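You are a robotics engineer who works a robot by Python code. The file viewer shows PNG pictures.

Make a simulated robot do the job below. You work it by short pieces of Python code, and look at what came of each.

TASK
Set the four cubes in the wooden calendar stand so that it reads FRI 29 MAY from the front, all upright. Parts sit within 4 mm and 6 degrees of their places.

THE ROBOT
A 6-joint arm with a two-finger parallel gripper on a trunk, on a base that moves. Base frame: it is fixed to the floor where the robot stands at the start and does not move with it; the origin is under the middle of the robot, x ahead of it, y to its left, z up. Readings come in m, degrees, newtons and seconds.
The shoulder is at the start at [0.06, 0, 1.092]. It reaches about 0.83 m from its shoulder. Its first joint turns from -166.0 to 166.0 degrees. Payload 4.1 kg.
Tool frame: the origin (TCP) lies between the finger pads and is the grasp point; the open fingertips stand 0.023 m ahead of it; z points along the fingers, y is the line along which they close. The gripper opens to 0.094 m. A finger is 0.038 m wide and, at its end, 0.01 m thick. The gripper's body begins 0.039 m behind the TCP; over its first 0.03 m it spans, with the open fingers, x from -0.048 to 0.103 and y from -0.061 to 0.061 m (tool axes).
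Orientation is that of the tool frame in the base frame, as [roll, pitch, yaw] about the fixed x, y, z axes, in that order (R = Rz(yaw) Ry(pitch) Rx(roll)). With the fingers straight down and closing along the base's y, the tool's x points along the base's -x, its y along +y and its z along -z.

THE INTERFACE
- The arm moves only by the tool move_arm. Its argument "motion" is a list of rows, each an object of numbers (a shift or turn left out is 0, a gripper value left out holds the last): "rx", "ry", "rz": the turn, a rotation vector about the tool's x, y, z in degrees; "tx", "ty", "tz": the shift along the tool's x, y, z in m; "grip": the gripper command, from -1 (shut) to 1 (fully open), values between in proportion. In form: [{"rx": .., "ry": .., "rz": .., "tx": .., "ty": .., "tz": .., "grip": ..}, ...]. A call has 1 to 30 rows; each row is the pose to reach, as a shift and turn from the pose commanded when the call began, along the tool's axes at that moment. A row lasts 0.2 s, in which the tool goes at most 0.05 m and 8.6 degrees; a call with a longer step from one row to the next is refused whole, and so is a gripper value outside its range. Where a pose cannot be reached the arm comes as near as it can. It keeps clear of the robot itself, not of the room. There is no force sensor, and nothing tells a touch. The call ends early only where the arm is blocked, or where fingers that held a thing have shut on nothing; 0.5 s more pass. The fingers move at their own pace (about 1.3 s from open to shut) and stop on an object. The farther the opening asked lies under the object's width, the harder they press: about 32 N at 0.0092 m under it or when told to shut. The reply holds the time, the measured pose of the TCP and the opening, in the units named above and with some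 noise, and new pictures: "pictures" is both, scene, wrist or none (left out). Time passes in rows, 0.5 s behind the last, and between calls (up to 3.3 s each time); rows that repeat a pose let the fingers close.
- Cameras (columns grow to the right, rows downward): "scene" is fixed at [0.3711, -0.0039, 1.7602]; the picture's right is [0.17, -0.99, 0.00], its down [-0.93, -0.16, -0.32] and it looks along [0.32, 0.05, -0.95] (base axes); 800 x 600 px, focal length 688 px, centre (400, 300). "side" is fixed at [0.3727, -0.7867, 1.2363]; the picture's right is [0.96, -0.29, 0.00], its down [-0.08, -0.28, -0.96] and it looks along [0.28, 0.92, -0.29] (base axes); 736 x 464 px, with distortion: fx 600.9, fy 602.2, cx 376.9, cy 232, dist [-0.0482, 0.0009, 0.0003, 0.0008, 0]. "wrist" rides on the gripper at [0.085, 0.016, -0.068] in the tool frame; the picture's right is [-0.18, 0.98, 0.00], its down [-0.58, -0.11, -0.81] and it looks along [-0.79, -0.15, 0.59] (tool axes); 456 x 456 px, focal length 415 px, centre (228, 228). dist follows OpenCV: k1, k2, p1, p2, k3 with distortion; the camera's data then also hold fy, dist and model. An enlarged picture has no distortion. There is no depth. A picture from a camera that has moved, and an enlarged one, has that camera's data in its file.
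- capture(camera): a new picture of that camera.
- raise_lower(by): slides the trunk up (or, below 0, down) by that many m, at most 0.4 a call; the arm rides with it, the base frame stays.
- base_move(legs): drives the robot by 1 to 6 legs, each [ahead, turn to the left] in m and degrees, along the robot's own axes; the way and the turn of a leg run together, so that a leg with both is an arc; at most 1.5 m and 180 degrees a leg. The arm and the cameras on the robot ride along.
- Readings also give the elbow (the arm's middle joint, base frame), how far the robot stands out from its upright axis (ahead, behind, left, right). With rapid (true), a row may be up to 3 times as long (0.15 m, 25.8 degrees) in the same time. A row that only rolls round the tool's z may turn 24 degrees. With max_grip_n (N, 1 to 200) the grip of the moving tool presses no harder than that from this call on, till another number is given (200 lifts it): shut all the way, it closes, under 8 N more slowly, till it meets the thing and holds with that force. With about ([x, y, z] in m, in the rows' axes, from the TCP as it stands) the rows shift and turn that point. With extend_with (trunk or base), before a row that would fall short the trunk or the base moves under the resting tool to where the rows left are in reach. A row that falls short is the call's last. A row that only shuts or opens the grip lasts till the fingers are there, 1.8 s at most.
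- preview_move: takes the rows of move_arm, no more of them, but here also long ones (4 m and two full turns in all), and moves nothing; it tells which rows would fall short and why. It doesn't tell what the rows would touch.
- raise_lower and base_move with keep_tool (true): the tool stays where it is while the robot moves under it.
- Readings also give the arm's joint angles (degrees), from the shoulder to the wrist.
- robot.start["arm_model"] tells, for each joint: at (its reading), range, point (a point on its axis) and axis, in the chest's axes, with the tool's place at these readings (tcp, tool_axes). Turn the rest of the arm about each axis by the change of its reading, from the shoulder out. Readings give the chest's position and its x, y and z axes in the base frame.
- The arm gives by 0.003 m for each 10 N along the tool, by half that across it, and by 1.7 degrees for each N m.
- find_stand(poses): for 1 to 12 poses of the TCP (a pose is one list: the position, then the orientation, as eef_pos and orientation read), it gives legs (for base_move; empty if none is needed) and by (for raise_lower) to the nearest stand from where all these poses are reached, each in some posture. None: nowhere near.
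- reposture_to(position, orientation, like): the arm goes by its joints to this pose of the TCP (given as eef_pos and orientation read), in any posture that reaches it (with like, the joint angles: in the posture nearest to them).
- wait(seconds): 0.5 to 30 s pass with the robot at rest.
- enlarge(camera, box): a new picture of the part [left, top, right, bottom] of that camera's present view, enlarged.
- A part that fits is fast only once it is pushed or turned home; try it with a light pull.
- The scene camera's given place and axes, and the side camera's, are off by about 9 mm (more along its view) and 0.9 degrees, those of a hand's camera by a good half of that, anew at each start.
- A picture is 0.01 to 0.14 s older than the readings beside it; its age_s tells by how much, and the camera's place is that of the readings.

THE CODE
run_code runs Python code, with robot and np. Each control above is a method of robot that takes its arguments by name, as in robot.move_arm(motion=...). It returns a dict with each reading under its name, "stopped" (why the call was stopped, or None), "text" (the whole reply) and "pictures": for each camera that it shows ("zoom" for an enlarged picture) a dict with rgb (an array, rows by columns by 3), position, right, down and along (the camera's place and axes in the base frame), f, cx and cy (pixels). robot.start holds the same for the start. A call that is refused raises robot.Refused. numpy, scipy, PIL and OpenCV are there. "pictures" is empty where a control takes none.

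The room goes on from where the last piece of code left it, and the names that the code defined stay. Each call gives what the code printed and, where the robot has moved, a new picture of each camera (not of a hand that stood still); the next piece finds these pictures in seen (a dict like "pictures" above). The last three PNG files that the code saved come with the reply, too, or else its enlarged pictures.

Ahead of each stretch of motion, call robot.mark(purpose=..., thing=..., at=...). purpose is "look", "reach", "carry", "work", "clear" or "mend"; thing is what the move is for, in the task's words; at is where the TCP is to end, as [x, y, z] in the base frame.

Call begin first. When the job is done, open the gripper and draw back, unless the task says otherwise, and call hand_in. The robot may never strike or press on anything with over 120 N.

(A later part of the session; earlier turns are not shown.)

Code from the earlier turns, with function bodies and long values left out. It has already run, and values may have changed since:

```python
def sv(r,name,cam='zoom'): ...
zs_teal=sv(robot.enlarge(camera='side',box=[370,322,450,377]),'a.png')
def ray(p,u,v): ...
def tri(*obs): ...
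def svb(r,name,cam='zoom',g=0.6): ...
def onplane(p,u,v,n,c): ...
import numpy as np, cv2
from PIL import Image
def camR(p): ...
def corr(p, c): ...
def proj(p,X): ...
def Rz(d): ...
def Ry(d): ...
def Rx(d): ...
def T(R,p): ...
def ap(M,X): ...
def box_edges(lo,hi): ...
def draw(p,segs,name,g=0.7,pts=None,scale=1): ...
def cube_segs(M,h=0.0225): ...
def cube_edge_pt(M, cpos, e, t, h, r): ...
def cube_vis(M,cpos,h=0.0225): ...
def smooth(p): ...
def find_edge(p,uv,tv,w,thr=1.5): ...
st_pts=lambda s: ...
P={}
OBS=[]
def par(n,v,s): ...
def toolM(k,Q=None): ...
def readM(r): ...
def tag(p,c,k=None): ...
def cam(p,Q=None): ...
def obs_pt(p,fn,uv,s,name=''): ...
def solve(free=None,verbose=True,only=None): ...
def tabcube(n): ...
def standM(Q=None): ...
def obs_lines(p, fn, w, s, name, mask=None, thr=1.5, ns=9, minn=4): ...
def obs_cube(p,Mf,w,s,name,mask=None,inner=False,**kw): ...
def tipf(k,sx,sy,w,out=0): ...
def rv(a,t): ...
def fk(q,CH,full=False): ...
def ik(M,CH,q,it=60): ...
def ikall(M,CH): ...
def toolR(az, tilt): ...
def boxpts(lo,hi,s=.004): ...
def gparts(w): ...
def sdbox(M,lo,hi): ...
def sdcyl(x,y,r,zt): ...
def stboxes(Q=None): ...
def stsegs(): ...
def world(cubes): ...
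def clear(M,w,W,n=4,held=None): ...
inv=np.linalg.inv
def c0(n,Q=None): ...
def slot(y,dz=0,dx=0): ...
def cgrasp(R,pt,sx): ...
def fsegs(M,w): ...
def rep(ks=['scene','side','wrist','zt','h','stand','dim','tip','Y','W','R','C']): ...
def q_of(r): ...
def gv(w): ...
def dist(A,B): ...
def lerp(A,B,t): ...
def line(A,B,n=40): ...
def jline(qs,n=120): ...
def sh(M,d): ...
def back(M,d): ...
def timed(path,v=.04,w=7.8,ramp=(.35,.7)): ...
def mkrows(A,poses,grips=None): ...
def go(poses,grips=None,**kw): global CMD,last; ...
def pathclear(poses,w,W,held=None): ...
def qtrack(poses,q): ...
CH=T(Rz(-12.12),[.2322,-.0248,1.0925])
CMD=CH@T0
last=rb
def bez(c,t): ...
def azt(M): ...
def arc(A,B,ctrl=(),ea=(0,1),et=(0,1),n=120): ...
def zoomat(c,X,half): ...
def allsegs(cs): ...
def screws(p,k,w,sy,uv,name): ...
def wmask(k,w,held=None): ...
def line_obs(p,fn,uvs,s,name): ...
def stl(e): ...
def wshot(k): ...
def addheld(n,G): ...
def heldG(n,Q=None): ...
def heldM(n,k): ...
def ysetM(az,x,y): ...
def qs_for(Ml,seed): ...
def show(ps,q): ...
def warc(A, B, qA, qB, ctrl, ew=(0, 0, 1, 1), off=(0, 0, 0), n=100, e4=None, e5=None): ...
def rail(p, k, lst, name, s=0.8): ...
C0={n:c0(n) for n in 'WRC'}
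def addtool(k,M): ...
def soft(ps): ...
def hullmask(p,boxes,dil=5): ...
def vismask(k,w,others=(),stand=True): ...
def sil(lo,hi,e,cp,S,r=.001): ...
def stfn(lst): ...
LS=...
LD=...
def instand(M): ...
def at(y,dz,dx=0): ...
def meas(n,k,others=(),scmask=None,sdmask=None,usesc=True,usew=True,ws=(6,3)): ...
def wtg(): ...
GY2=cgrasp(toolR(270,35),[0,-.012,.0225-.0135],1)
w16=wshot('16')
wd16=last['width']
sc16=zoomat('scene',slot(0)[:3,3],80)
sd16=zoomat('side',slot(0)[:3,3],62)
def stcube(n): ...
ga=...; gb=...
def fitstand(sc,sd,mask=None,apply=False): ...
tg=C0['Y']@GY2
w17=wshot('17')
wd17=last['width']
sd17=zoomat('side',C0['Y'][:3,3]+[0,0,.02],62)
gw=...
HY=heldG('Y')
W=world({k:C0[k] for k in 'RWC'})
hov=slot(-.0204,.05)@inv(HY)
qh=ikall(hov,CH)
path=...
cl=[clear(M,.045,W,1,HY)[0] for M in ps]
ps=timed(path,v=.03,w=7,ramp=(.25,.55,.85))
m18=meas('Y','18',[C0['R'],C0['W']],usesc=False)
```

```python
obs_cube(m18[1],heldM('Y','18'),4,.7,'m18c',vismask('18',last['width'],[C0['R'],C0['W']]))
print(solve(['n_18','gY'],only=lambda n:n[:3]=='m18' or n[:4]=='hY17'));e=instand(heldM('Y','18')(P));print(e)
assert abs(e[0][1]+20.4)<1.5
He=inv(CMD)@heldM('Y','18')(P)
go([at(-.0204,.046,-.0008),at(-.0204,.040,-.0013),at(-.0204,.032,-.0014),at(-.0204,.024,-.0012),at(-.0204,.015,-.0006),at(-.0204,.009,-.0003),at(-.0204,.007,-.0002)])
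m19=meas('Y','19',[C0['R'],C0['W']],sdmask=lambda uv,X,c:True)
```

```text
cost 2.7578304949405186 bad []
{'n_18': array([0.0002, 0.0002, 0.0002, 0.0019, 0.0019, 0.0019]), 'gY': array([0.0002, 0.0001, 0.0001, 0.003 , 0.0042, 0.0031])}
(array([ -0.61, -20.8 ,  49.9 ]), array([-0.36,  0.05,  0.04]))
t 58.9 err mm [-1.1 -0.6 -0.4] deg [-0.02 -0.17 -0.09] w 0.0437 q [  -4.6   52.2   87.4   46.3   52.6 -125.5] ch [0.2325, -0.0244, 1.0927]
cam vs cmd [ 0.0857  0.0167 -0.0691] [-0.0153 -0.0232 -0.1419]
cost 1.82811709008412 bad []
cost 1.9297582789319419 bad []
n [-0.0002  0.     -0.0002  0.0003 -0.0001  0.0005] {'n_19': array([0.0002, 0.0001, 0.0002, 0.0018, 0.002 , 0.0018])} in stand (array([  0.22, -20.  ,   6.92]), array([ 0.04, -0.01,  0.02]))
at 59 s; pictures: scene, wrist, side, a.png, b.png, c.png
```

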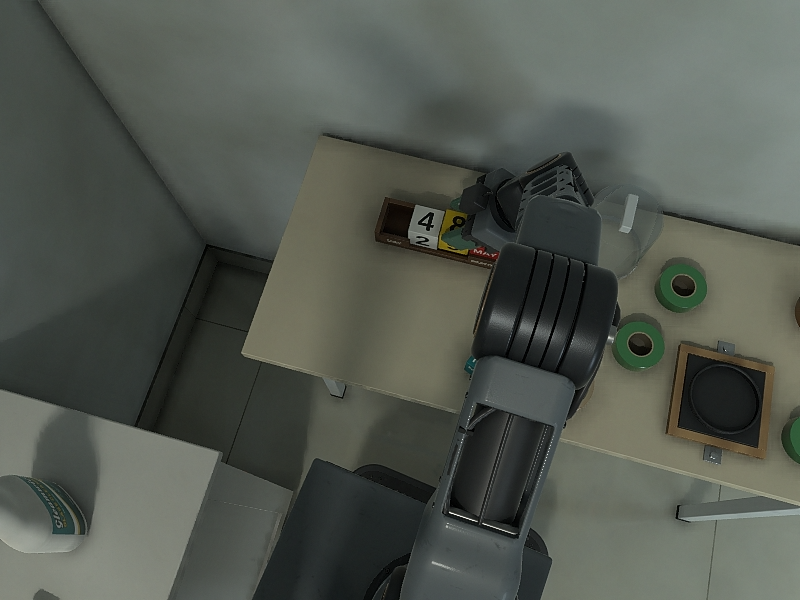

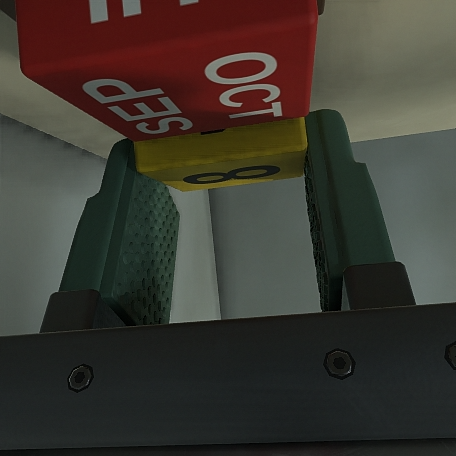

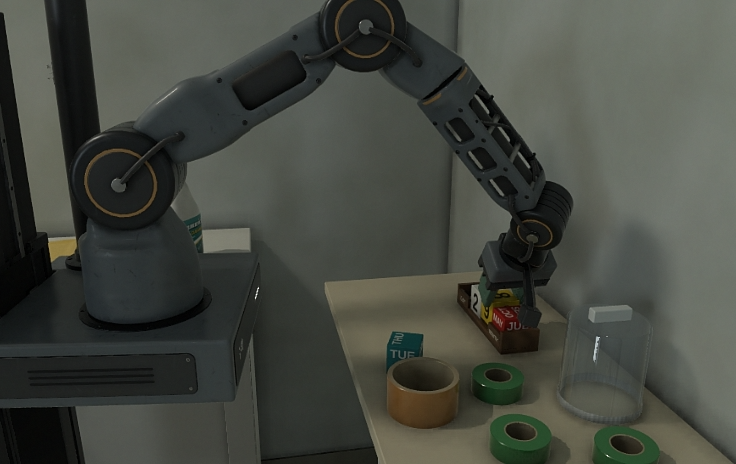

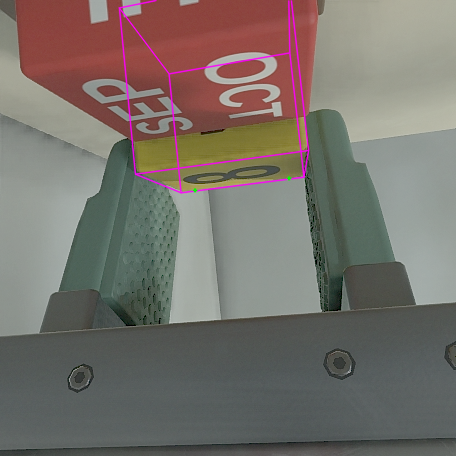

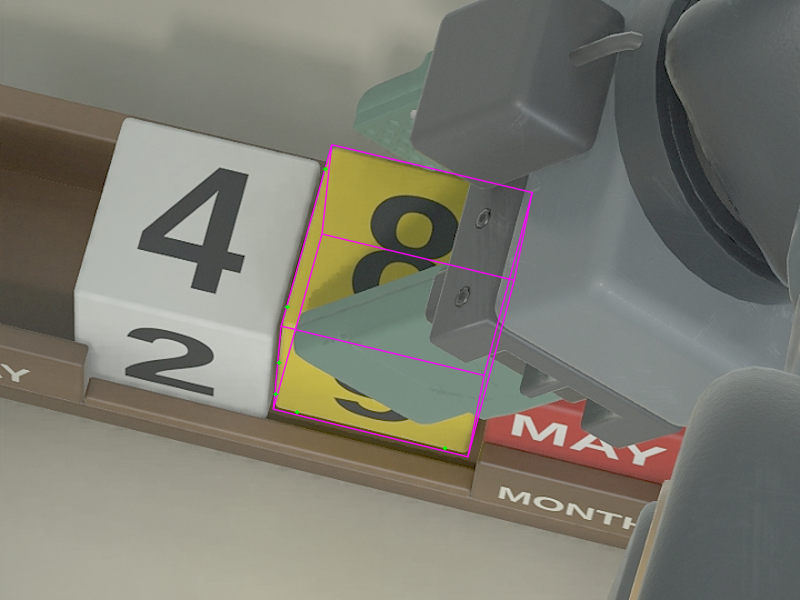

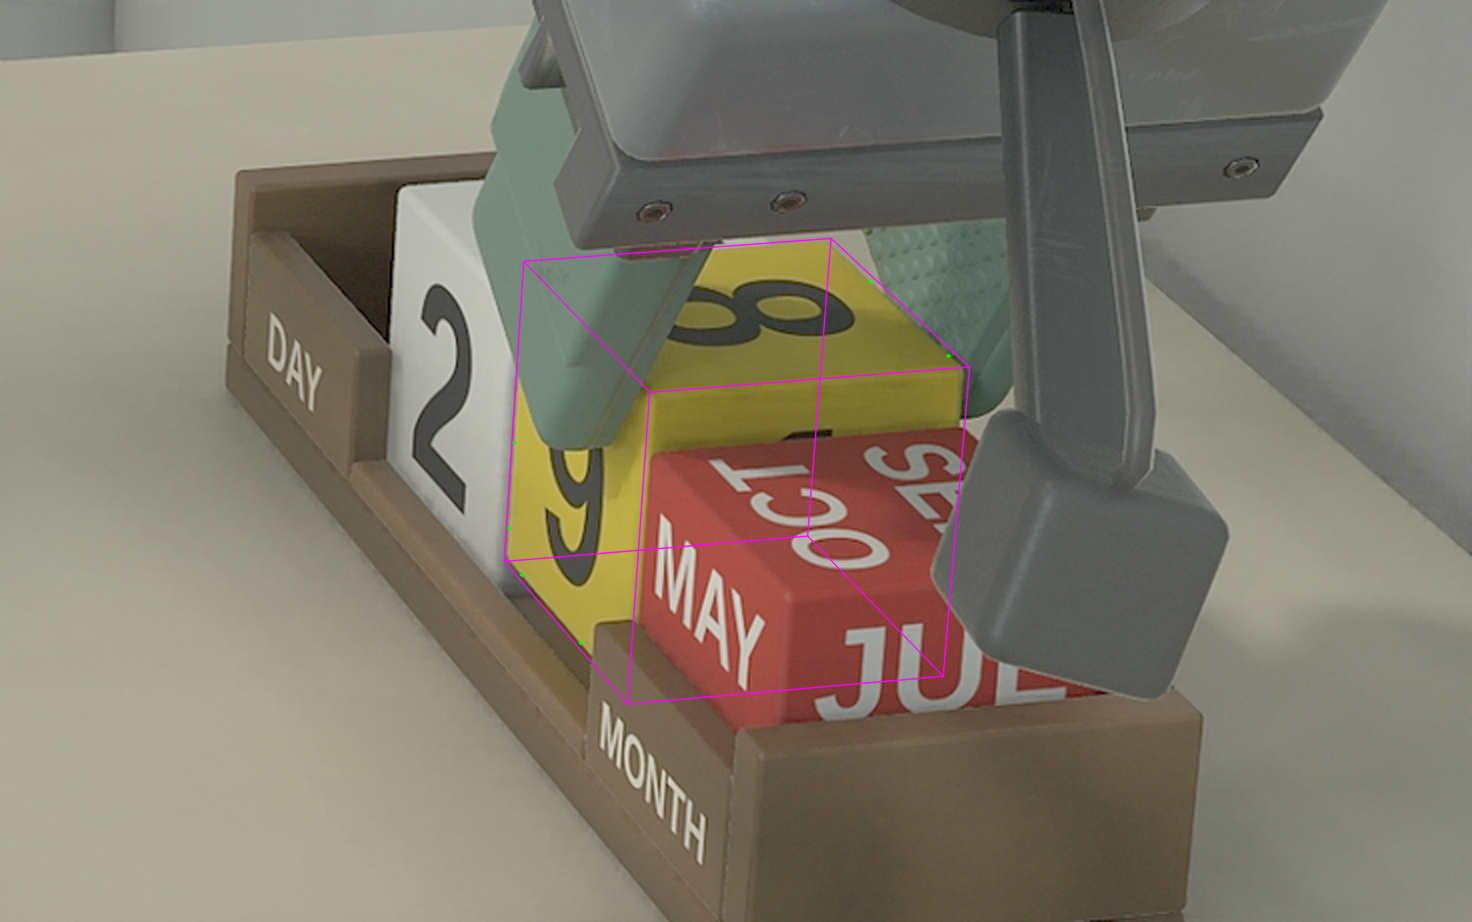

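```python
He=inv(CMD)@heldM('Y','19')(P)
go([at(-.0203,.004,.0001),at(-.0212,.0015,0),at(-.0228,.001,0),at(-.0238,.0007,0),at(-.0238,.0002,0)])
m20=meas('Y','20',[C0['R'],C0['W']])
```

```text
t 60.0 err mm [ 0.3  1.  -1.2] deg [ 0.02 -0.19 -0.07] w 0.0437 q [  -4.2   53.2   87.    46.5   52.4 -126.2] ch [0.2325, -0.0244, 1.0927]
cam vs cmd [ 0.0841  0.0163 -0.068 ] [ 0.1362 -0.0819 -0.0665]
cost 4.348510838429665 bad [('m20w', 1.6)]
cost 2.6395527193675443 bad [('m20w', 1.6)]
n [ 0.0003  0.0007 -0.0003  0.0005 -0.0001 -0.    ] {'n_20': array([0.0002, 0.0001, 0.0002, 0.0019, 0.002 , 0.0019])} in stand (array([  0.41, -23.02,   0.11]), array([ 0.01,  0.  , -0.03]))
at 60 s; pictures: scene, wrist, side, a.png, b.png, c.png
```

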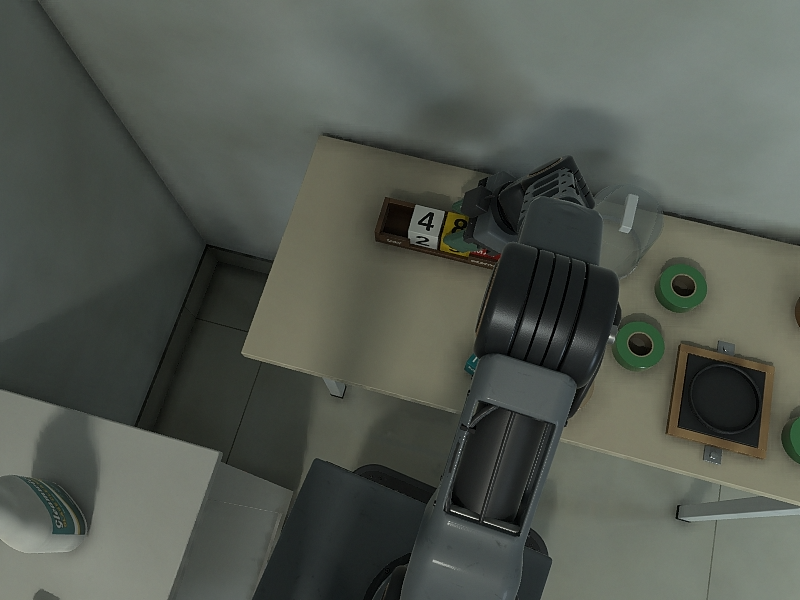

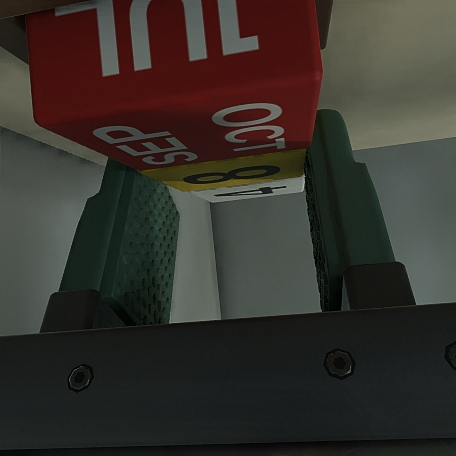

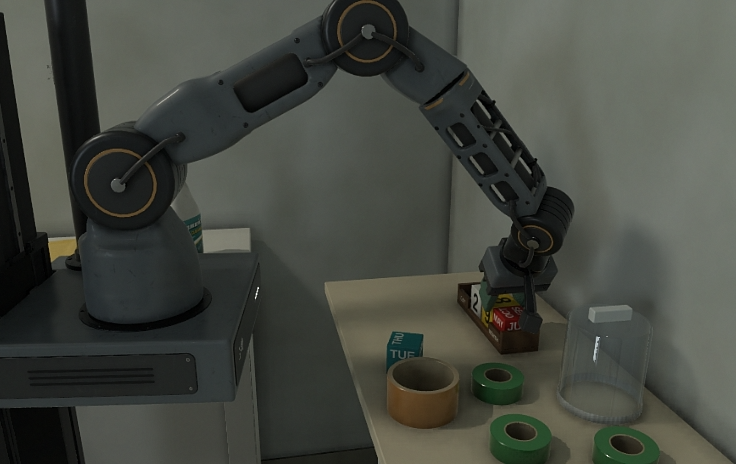

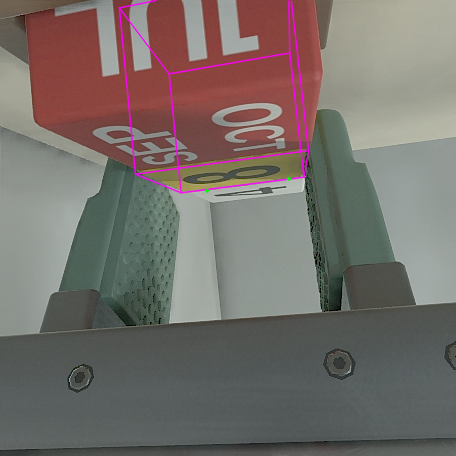

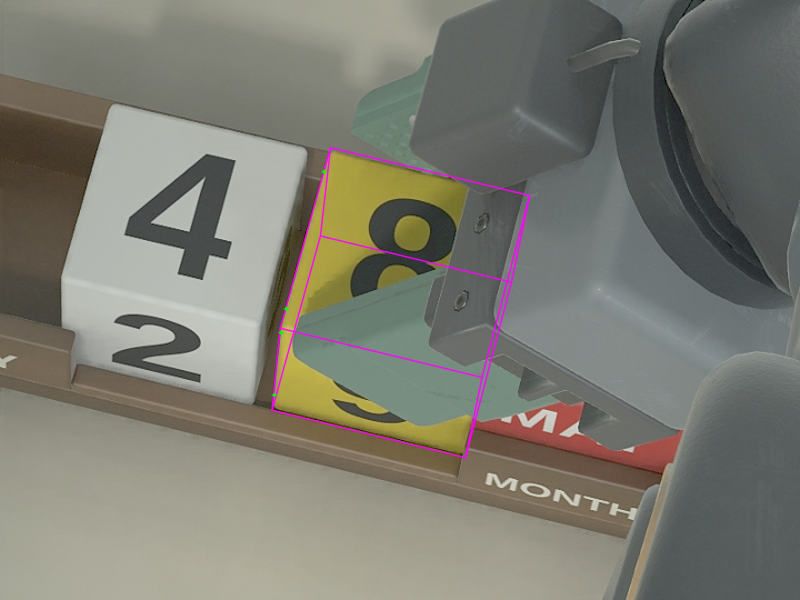

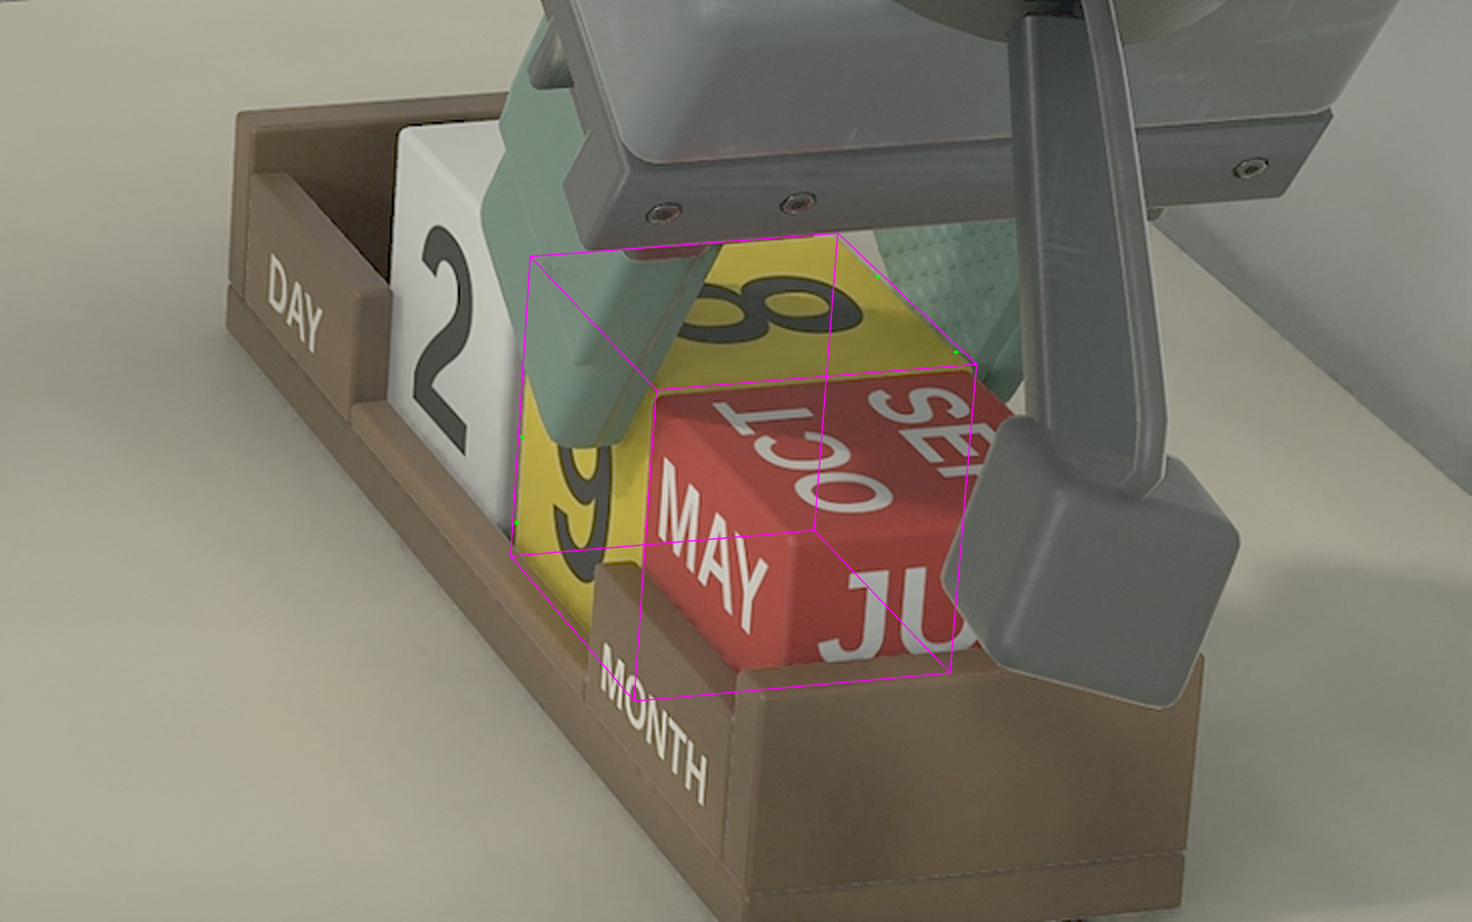

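```python
C0['Y']=heldM('Y','20')(P);C0['R']=slot(-.068);W=world(C0)
GC=T(toolR(90,0),[0,0,.0225-.014+.023]);tg=C0['C']@GC;pre=sh(tg,[0,0,.035])
path=arc(CMD,pre,[CMD[:3,3]+[0,0,.05],CMD[:3,3]+[-.02,0,.075],pre[:3,3]+[.01,.003,.04]],ea=(0,0,0,.7,1,1),et=(0,0,.7,1,1))
ps=timed(path,v=.03,w=7.8,ramp=(.25,.5,.8));show(ps,q_of(last));cl=[clear(M,.054,W,1)[0] for M in ps];print(cl,pathclear(ps,.054,{'jar':W['jar']}),clear(tg,.066,W))
pv=robot.preview_move(motion=mkrows(CMD,ps+[tg]))['text'];print(pv)
assert min(cl)[0]>3.5 and 'every row' in pv
robot.mark(purpose='clear',thing='yellow number cube (9)',at=CMD[:3,3].round(3).tolist())
go([CMD],{0:gv(.054)})
assert last['width']>.05
robot.mark(purpose='reach',thing='teal day cube (FRI)',at=tg[:3,3].round(3).tolist())
go(soft(ps),{3:gv(.066)})
w21=wshot('21');wd21=last['width']
for w in(8,3):
    gw=obs_cube(w21,tabcube('C'),w,.6,'eC21',wmask('21',wd21));print(solve(['n_21'],only=lambda n:n=='eC21'),P['n_21'])
draw(cam(w21),allsegs(C0.values()),'a.png',scale=2,pts=gw)
sd21=zoomat('side',[.72,-.02,.84],100);draw(cam(sd21),allsegs(C0.values()),'c.png',scale=2)
```

```text
[[  -4   52   87   46   53 -125    0  809   -7  876]
 [  -5   50   88   44   53 -123    0  807   -7  890]
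 [  -6   45   92   39   50 -117    0  798   -9  908]
 [  -7   40   98   32   45 -110    0  779  -14  920]
 [  -8   35  104   26   41 -101    0  755  -22  926]
 [  -8   31  110   19   37  -92    0  730  -30  927]
 [  -9   28  116   13   35  -84    0  705  -38  925]
 [  -9   26  121    8   32  -77    0  680  -46  920]
 [  -8   24  125    4   30  -71    0  656  -55  913]
 [  -8   24  129    1   27  -68    0  637  -61  904]
 [  -7   25  130    0   25  -67    0  628  -64  895]
 [  -7   25  131    0   24  -67    0  625  -65  889]]
[(4.1, 'fing', 'Y'), (7.3, 'fing', 'Y'), (25.5, 'fing', 'Y'), (38.4, 'fing', 'R'), (45.1, 'fing', 'R'), (51.9, 'fing', 'R'), (57.7, 'fing', 'C'), (51.2, 'fing', 'C'), (44.5, 'fing', 'C'), (35.6, 'fing', 'C'), (27.0, 'fing', 'C'), (21.5, 'fing', 'C')] ((25.9, 'cam', 'jar'), 0) [(10.5, 'fing', 'C'), (28.6, 'fing', 'tape'), (31.1, 'fing', 'table'), (47.5, 'rail', 'tape')]
every row is in reach
t 60.8 err mm [ 0.3  0.9 -1.3] deg [ 0.02 -0.19 -0.07] w 0.054 q [  -4.2   53.2   87.    46.5   52.4 -126.2] ch [0.2325, -0.0244, 1.0927]
t 64.0 err mm [ 0.9 -0.9 -0.6] deg [-0.05 -0.09 -0.16] w 0.0659 q [ -7.2  25.4 130.6   0.   24.1 -66.5] ch [0.2325, -0.0244, 1.0927]
cam vs cmd [ 0.085   0.0162 -0.0692] [ 0.1129  0.062  -0.2177]
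cost 1.175527966488728 bad []
{'n_21': array([0.0002, 0.0002, 0.0003, 0.0019, 0.0019, 0.0019])} [ 0.0008 -0.0005 -0.0003 -0.0002 -0.0004 -0.0001]
cost 1.1833373344347586 bad []
{'n_21': array([0.0002, 0.0002, 0.0003, 0.0019, 0.0019, 0.0019])} [ 0.0008 -0.0004 -0.0004 -0.0003 -0.0004 -0.    ]
at 64 s; pictures: scene, wrist, side, a.png, c.png
```

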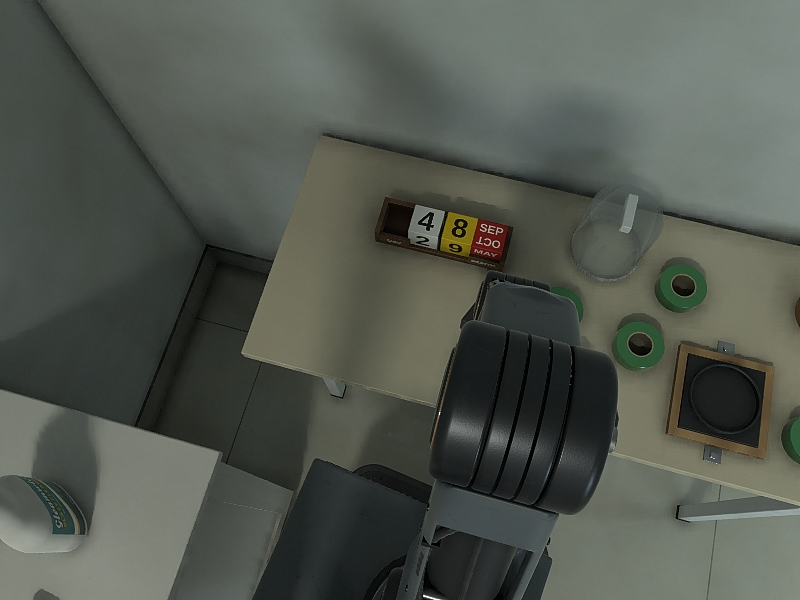

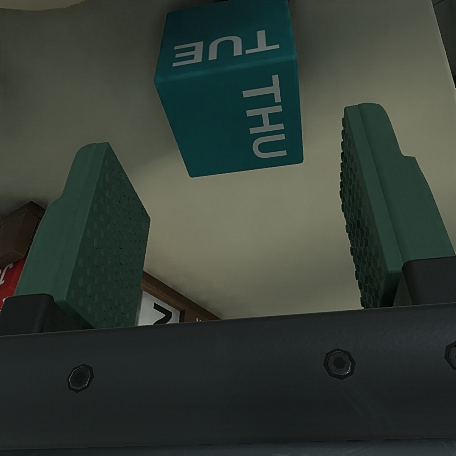

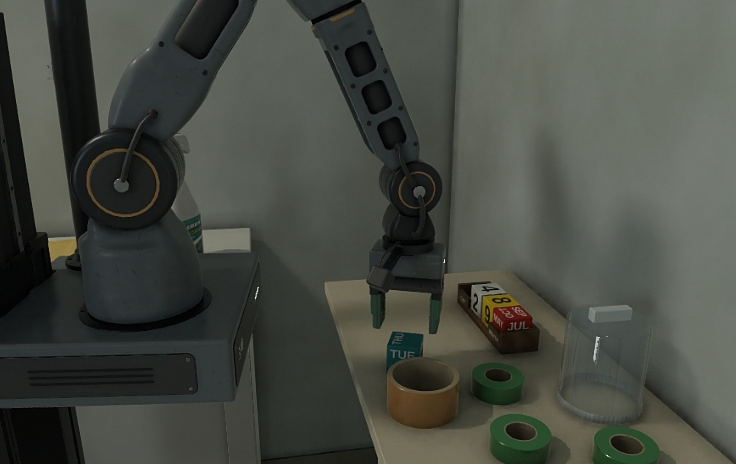

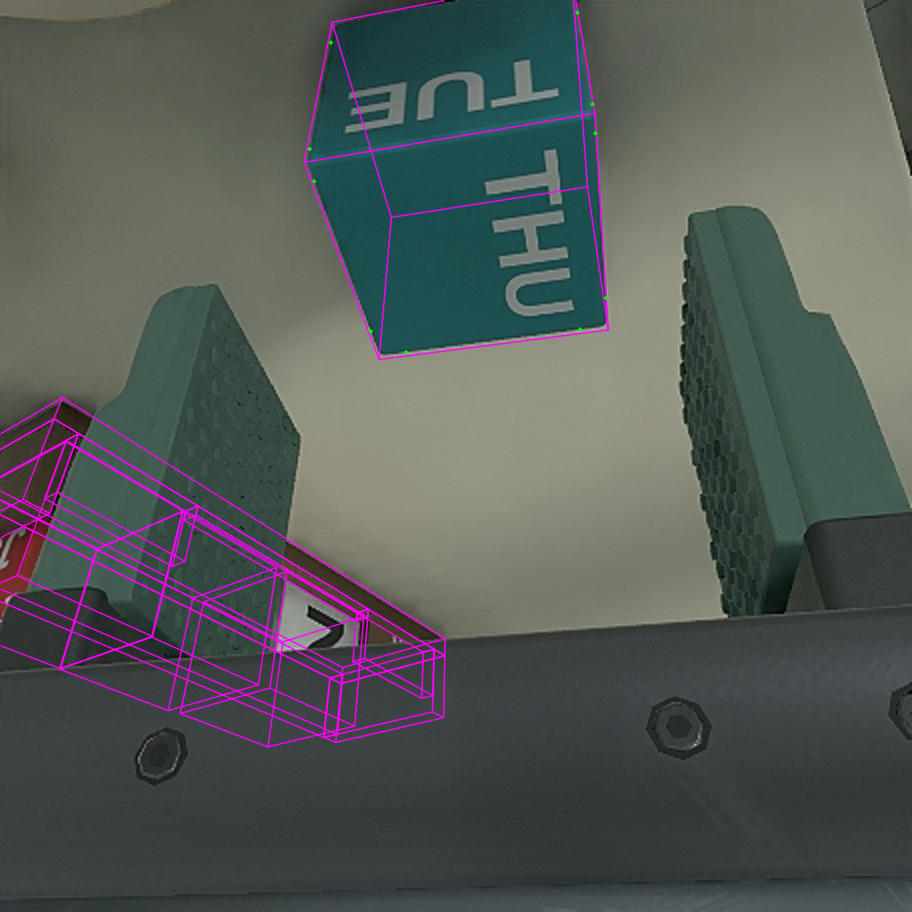

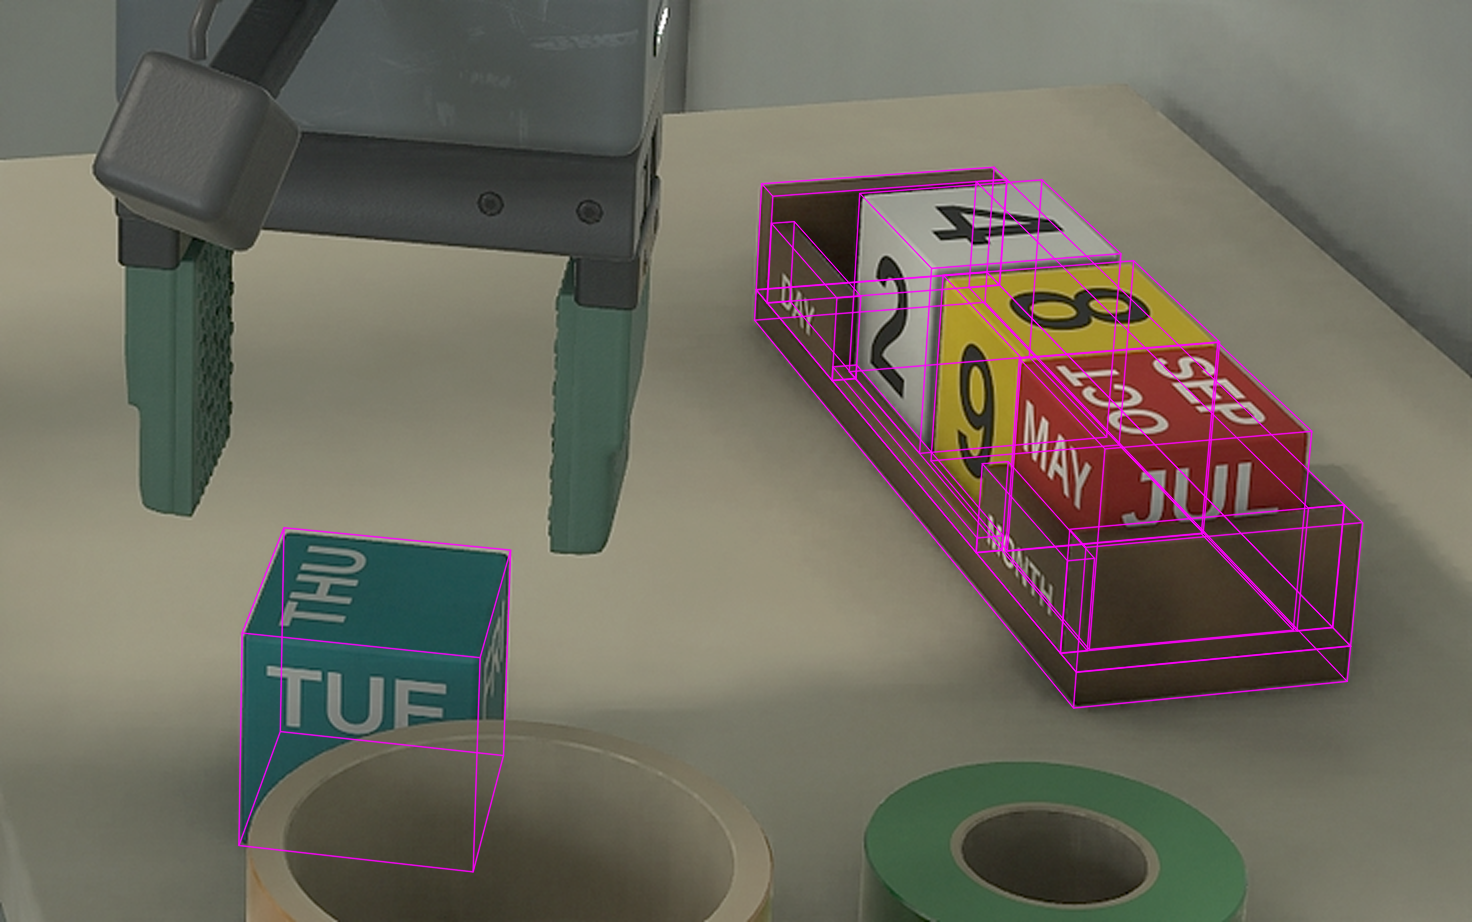

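```python
sc21=zoomat('scene',slot(0)[:3,3],80);sd21b=zoomat('side',slot(0)[:3,3],62)
par('sY',[0,-.023,0],[.001,.005,1])
def fitrow(sc,sd,names,mask=None):
    ga=[];gb=[]
    for n in names:
        vm=vismask(None,0,[C0[o] for o in names if o!=n]);mk=lambda *a:vm(*a) and (mask is None or mask(*a));k='s'+n
        for w in(5,3):
            a=obs_cube(sc,stcube(k),w,.7,k+'c',mk);b=obs_cube(sd,stcube(k),w,.7,k+'s',vm);s=solve([k],only=lambda m:m in(k+'c',k+'s'),verbose=False)
        ga+=a;gb+=b;print(k,P[k],s);C0[n]=stcube(k)(P)
    return ga,gb
fitstand(sc21,sd21b);ga,gb=fitrow(sc21,sd21b,'WYR')
draw(cam(sc21),sum([cube_segs(C0[k]) for k in 'WYR'],[]),'b.png',pts=ga)
def rect(p,M,w=.045,h=.045,n=300):
    src=proj(cam(p),ap(M,[[-.0225,w/2,h/2],[-.0225,-w/2,h/2],[-.0225,-w/2,-h/2],[-.0225,w/2,-h/2]])).astype(np.float32);m=int(n*w/h)
    im=cv2.warpPerspective(p['rgb'],cv2.getPerspectiveTransform(src-.5,np.float32([[0,0],[m,0],[m,n],[0,n]])),(m,n),flags=cv2.INTER_CUBIC);return Image.fromarray((255*(im/255.)**.6).astype(np.uint8))
rect(zs_teal,C0['C']).save('c.png')
ps=soft(timed(line(CMD,tg),v=.015));go(ps+[tg],{len(ps):-1})
w22=wshot('22');wd22=last['width'];addheld('C',inv(GC))
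for w in (7,3):
    gw=obs_cube(w22,heldM('C','22'),w,.8,'hC22',wmask('22',wd22)); print(solve(['gC'],only=lambda n:n.startswith('hC22')),P['gC'])
draw(cam(w22),cube_segs(heldM('C','22')(P)),'a.png',scale=2,pts=gw)
HC=heldG('C');W=world({k:C0[k] for k in 'RWY'})
hov=slot(P['sW'][1]+.045+.004,.0325)@inv(HC)
path=arc(CMD,hov,[CMD[:3,3]+[0,0,.08],CMD[:3,3]+[.02,.06,.09],hov[:3,3]+[-.03,.03,.04],hov[:3,3]+[0,.02,.02]],ea=(0,0,.7,1,1))
ps=timed(path,v=.035,w=8.2,ramp=(.25,.55,.85));show(ps,q_of(last));cl=[clear(M,.045,W,1,HC)[0] for M in ps];print(cl)
print(robot.preview_move(motion=mkrows(CMD,ps[:30]))['text'])
```

```text
cost 7.187215220732879 bad []
stand moved [-0.0373  0.0743  0.1636] 12 14
sW [-0.0006  0.0265  0.3048] {'sW': array([0.0001, 0.0001, 0.2262])}
sY [ 0.0003 -0.0232  0.1303] {'sY': array([0.0001, 0.0001, 0.2502])}
sR [-0.0002 -0.0682  0.586 ] {'sR': array([0.0001, 0.0001, 0.2588])}
t 66.4 err mm [-0.1 -1.   0.4] deg [-0.05 -0.09 -0.16] w 0.0438 q [ -7.2  31.7 129.7  -0.1  18.6 -66.4] ch [0.2325, -0.0244, 1.0927]
cam vs cmd [ 0.0844  0.0167 -0.0693] [ 0.0754  0.0891 -0.2498]
cost 0.10240545075476319 bad []
{'gC': array([0.0003, 0.0002, 0.0003, 0.0067, 0.0209, 0.0071])} [ 0.0001  0.     -0.0001  0.001  -0.0047 -0.0013]
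cost 0.05255922651366025 bad []
{'gC': array([0.0003, 0.0002, 0.0003, 0.0067, 0.021 , 0.0071])} [ 0.0001 -0.     -0.0002  0.0008 -0.0027 -0.0014]
[[ -7  30 130   0  20 -66   0 625 -65 862]
 [ -8  27 130   0  23 -62   0 627 -62 880]
 [ -9  25 130   0  26 -54   0 631 -54 896]
 [-11  23 129   0  28 -45   0 637 -45 907]
 [-12  23 127   0  30 -35   0 643 -35 914]
 [-14  23 126   0  31 -26   0 651 -26 919]
 [-15  23 124   0  33 -17   0 659 -15 923]
 [-17  24 122   0  34  -7   0 667  -5 926]
 [-18  25 120   0  35   2   0 677   5 928]
 [-20  26 117   0  36  11   0 686  15 929]
 [-21  28 115   0  38  21   0 696  26 930]
 [-22  29 112   0  39  30   0 707  37 930]
 [-23  31 109   0  40  39   0 718  47 930]
 [-24  33 106   0  41  48   0 729  58 930]
 [-25  35 103   0  43  57   0 741  68 929]
 [-26  37  99   0  44  65   0 753  78 927]
 [-27  39  95   0  46  74   0 765  87 925]
 [-27  41  92   0  47  82   0 777  96 922]
 [-28  44  88   0  48  91   0 789 103 919]
 [-28  46  84   0  50  99   0 801 108 914]
 [-28  49  81   0  50 105   0 812 110 908]
 [-27  50  79   0  50 109   0 818 106 900]
 [-27  51  79   0  50 110   0 819 101 894]]
[(8.7, 'held', 'table'), (26.6, 'held', 'table'), (36.5, 'held', 'tape'), (45.6, 'held', 'tape'), (56.7, 'held', 'tape'), (65.2, 'held', 'table'), (69.1, 'held', 'table'), (72.0, 'held', 'table'), (74.1, 'held', 'table'), (75.6, 'held', 'table'), (71.6, 'held', 'W'), (60.5, 'held', 'W'), (49.6, 'held', 'W'), (39.4, 'held', 'W'), (30.0, 'held', 'W'), (22.4, 'held', 'W'), (18.5, 'held', 'W'), (15.8, 'held', 'W'), (12.9, 'held', 'W'), (10.9, 'held', 'W'), (10.8, 'held', 'W'), (9.1, 'held', 'W'), (3.9, 'held', 'W')]
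every row is in reach
at 66 s; pictures: scene, wrist, side, b.png, c.png, a.png
```

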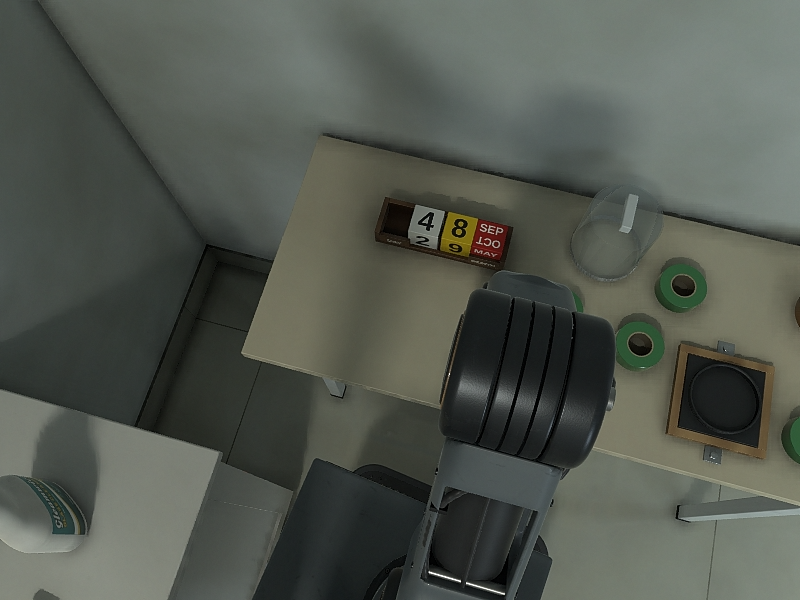

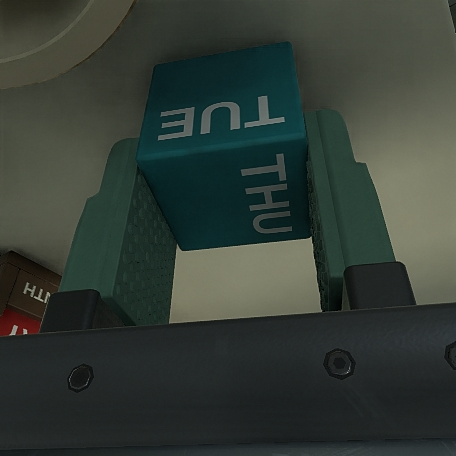

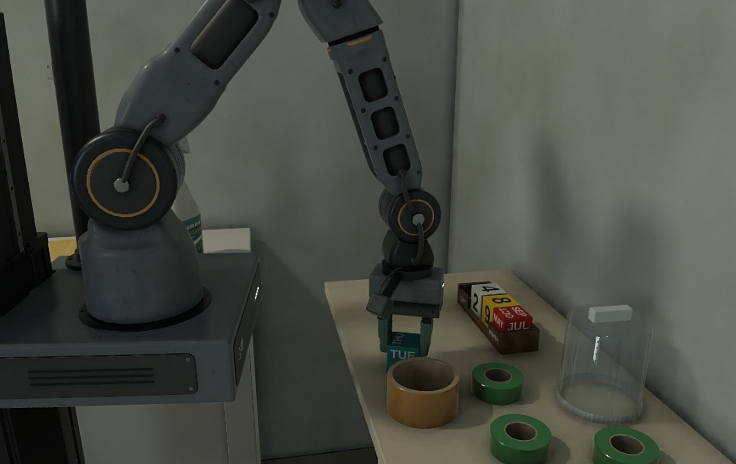

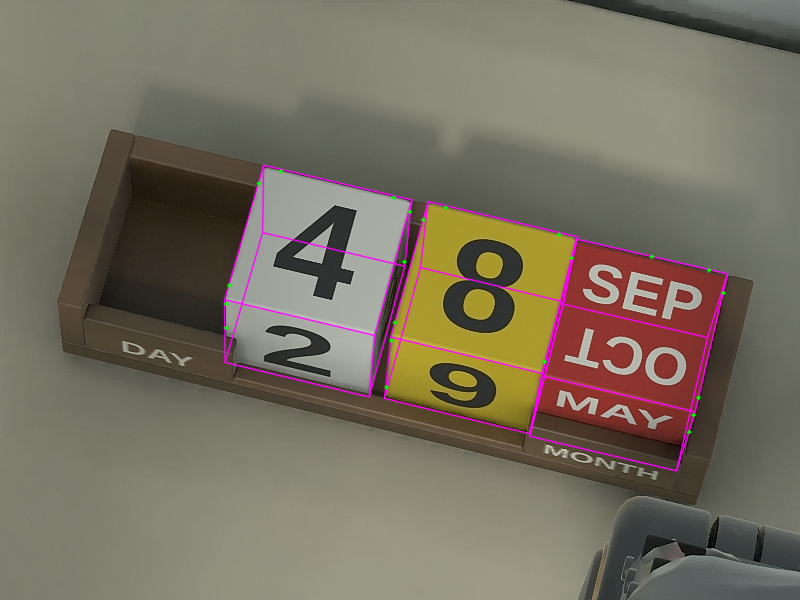

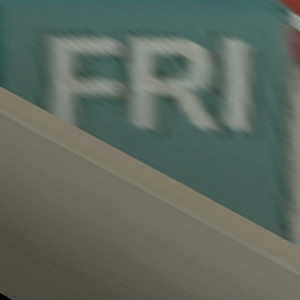

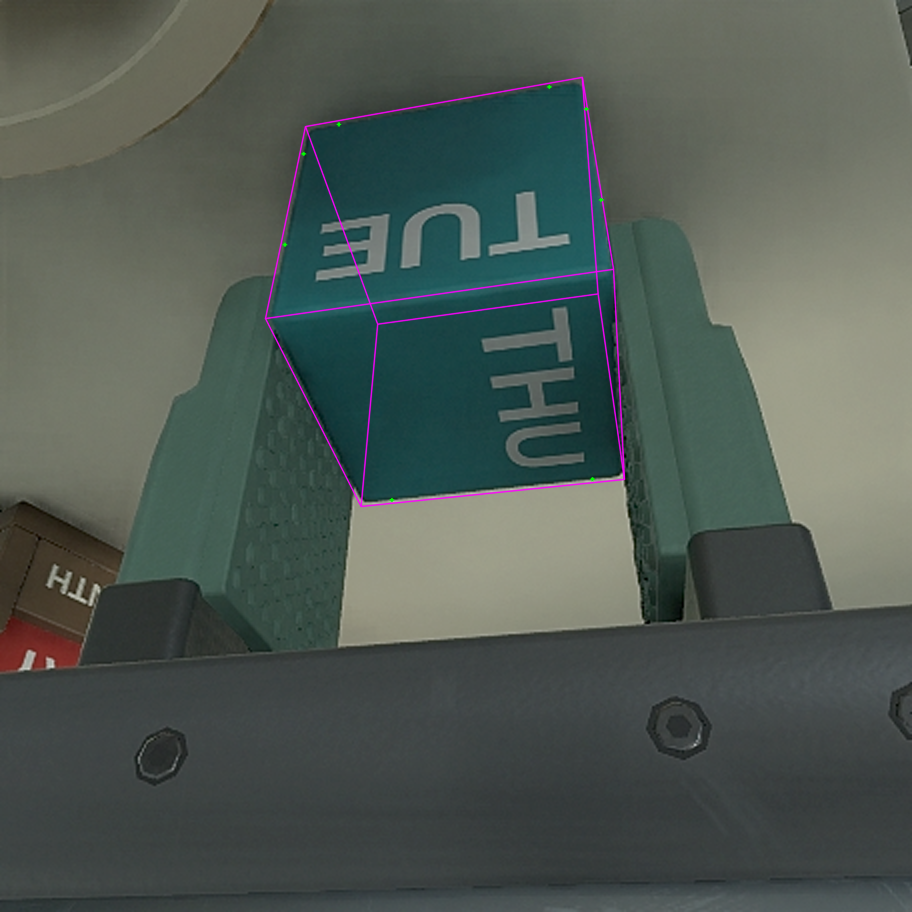

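```python
path=arc(CMD,hov,[CMD[:3,3]+[0,0,.08],CMD[:3,3]+[.02,.06,.10],hov[:3,3]+[-.03,.025,.055],hov[:3,3]+[0,.016,.032]],ea=(0,0,.7,1,1))
ps=timed(path,v=.035,w=8.2,ramp=(.25,.55,.85));cl=[clear(M,.045,W,1,HC)[0] for M in ps];print(cl[-9:])
assert min(cl[1:-2])[0]>14
robot.mark(purpose='carry',thing='teal day cube (FRI)',at=(slot(.0676)@inv(HC))[:3,3].round(3).tolist())
go(soft(ps)); m23=meas('C','23',[C0[k] for k in 'WYR'],usesc=False)
draw(cam(m23[0]),allsegs([heldM('C','23')(P)]+[C0[k] for k in 'WYR']),'a.png',scale=2,g=.5)
```

```text
[(37.9, 'held', 'W'), (32.2, 'held', 'W'), (28.9, 'held', 'W'), (25.9, 'held', 'W'), (21.7, 'held', 'W'), (16.5, 'held', 'W'), (11.1, 'held', 'W'), (7.4, 'held', 'W'), (3.9, 'held', 'W')]
Traceback (most recent call last):
  File "code51", line 4, in <module>
    assert min(cl[1:-2])[0]>14
           ^^^^^^^^^^^^^^^^^^^
AssertionError
at 66 s; pictures: none, as the robot has not moved
```

```python
robot.mark(purpose='carry',thing='teal day cube (FRI)',at=(slot(.0676)@inv(HC))[:3,3].round(3).tolist())
go(soft(ps)); m23=meas('C','23',[C0[k] for k in 'WYR'],usesc=False)
draw(cam(m23[0]),allsegs([heldM('C','23')(P)]+[C0[k] for k in 'WYR']),'a.png',scale=2,g=.5)
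```

```text
t 71.5 err mm [-0.5  0.1 -1.1] deg [-0.08 -0.25  0.08] w 0.0438 q [-26.9  50.9  79.6   0.1  49.1 109.7] ch [0.2326, -0.0243, 1.0927]
cam vs cmd [ 0.0869  0.0145 -0.0687] [-0.0572 -0.3739  0.0104]
cost 5.597545989468895 bad []
cost 5.467449306666458 bad []
n [-0.0006 -0.0001 -0.0009 -0.0006 -0.0001  0.0001] {'n_23': array([0.0003, 0.0006, 0.0003, 0.002 , 0.002 , 0.0019])} in stand (array([-0.57, 75.37, 31.61]), array([-0.03, -0.01,  0.01]))
at 72 s; pictures: scene, wrist, side, b.png, c.png, a.png
```

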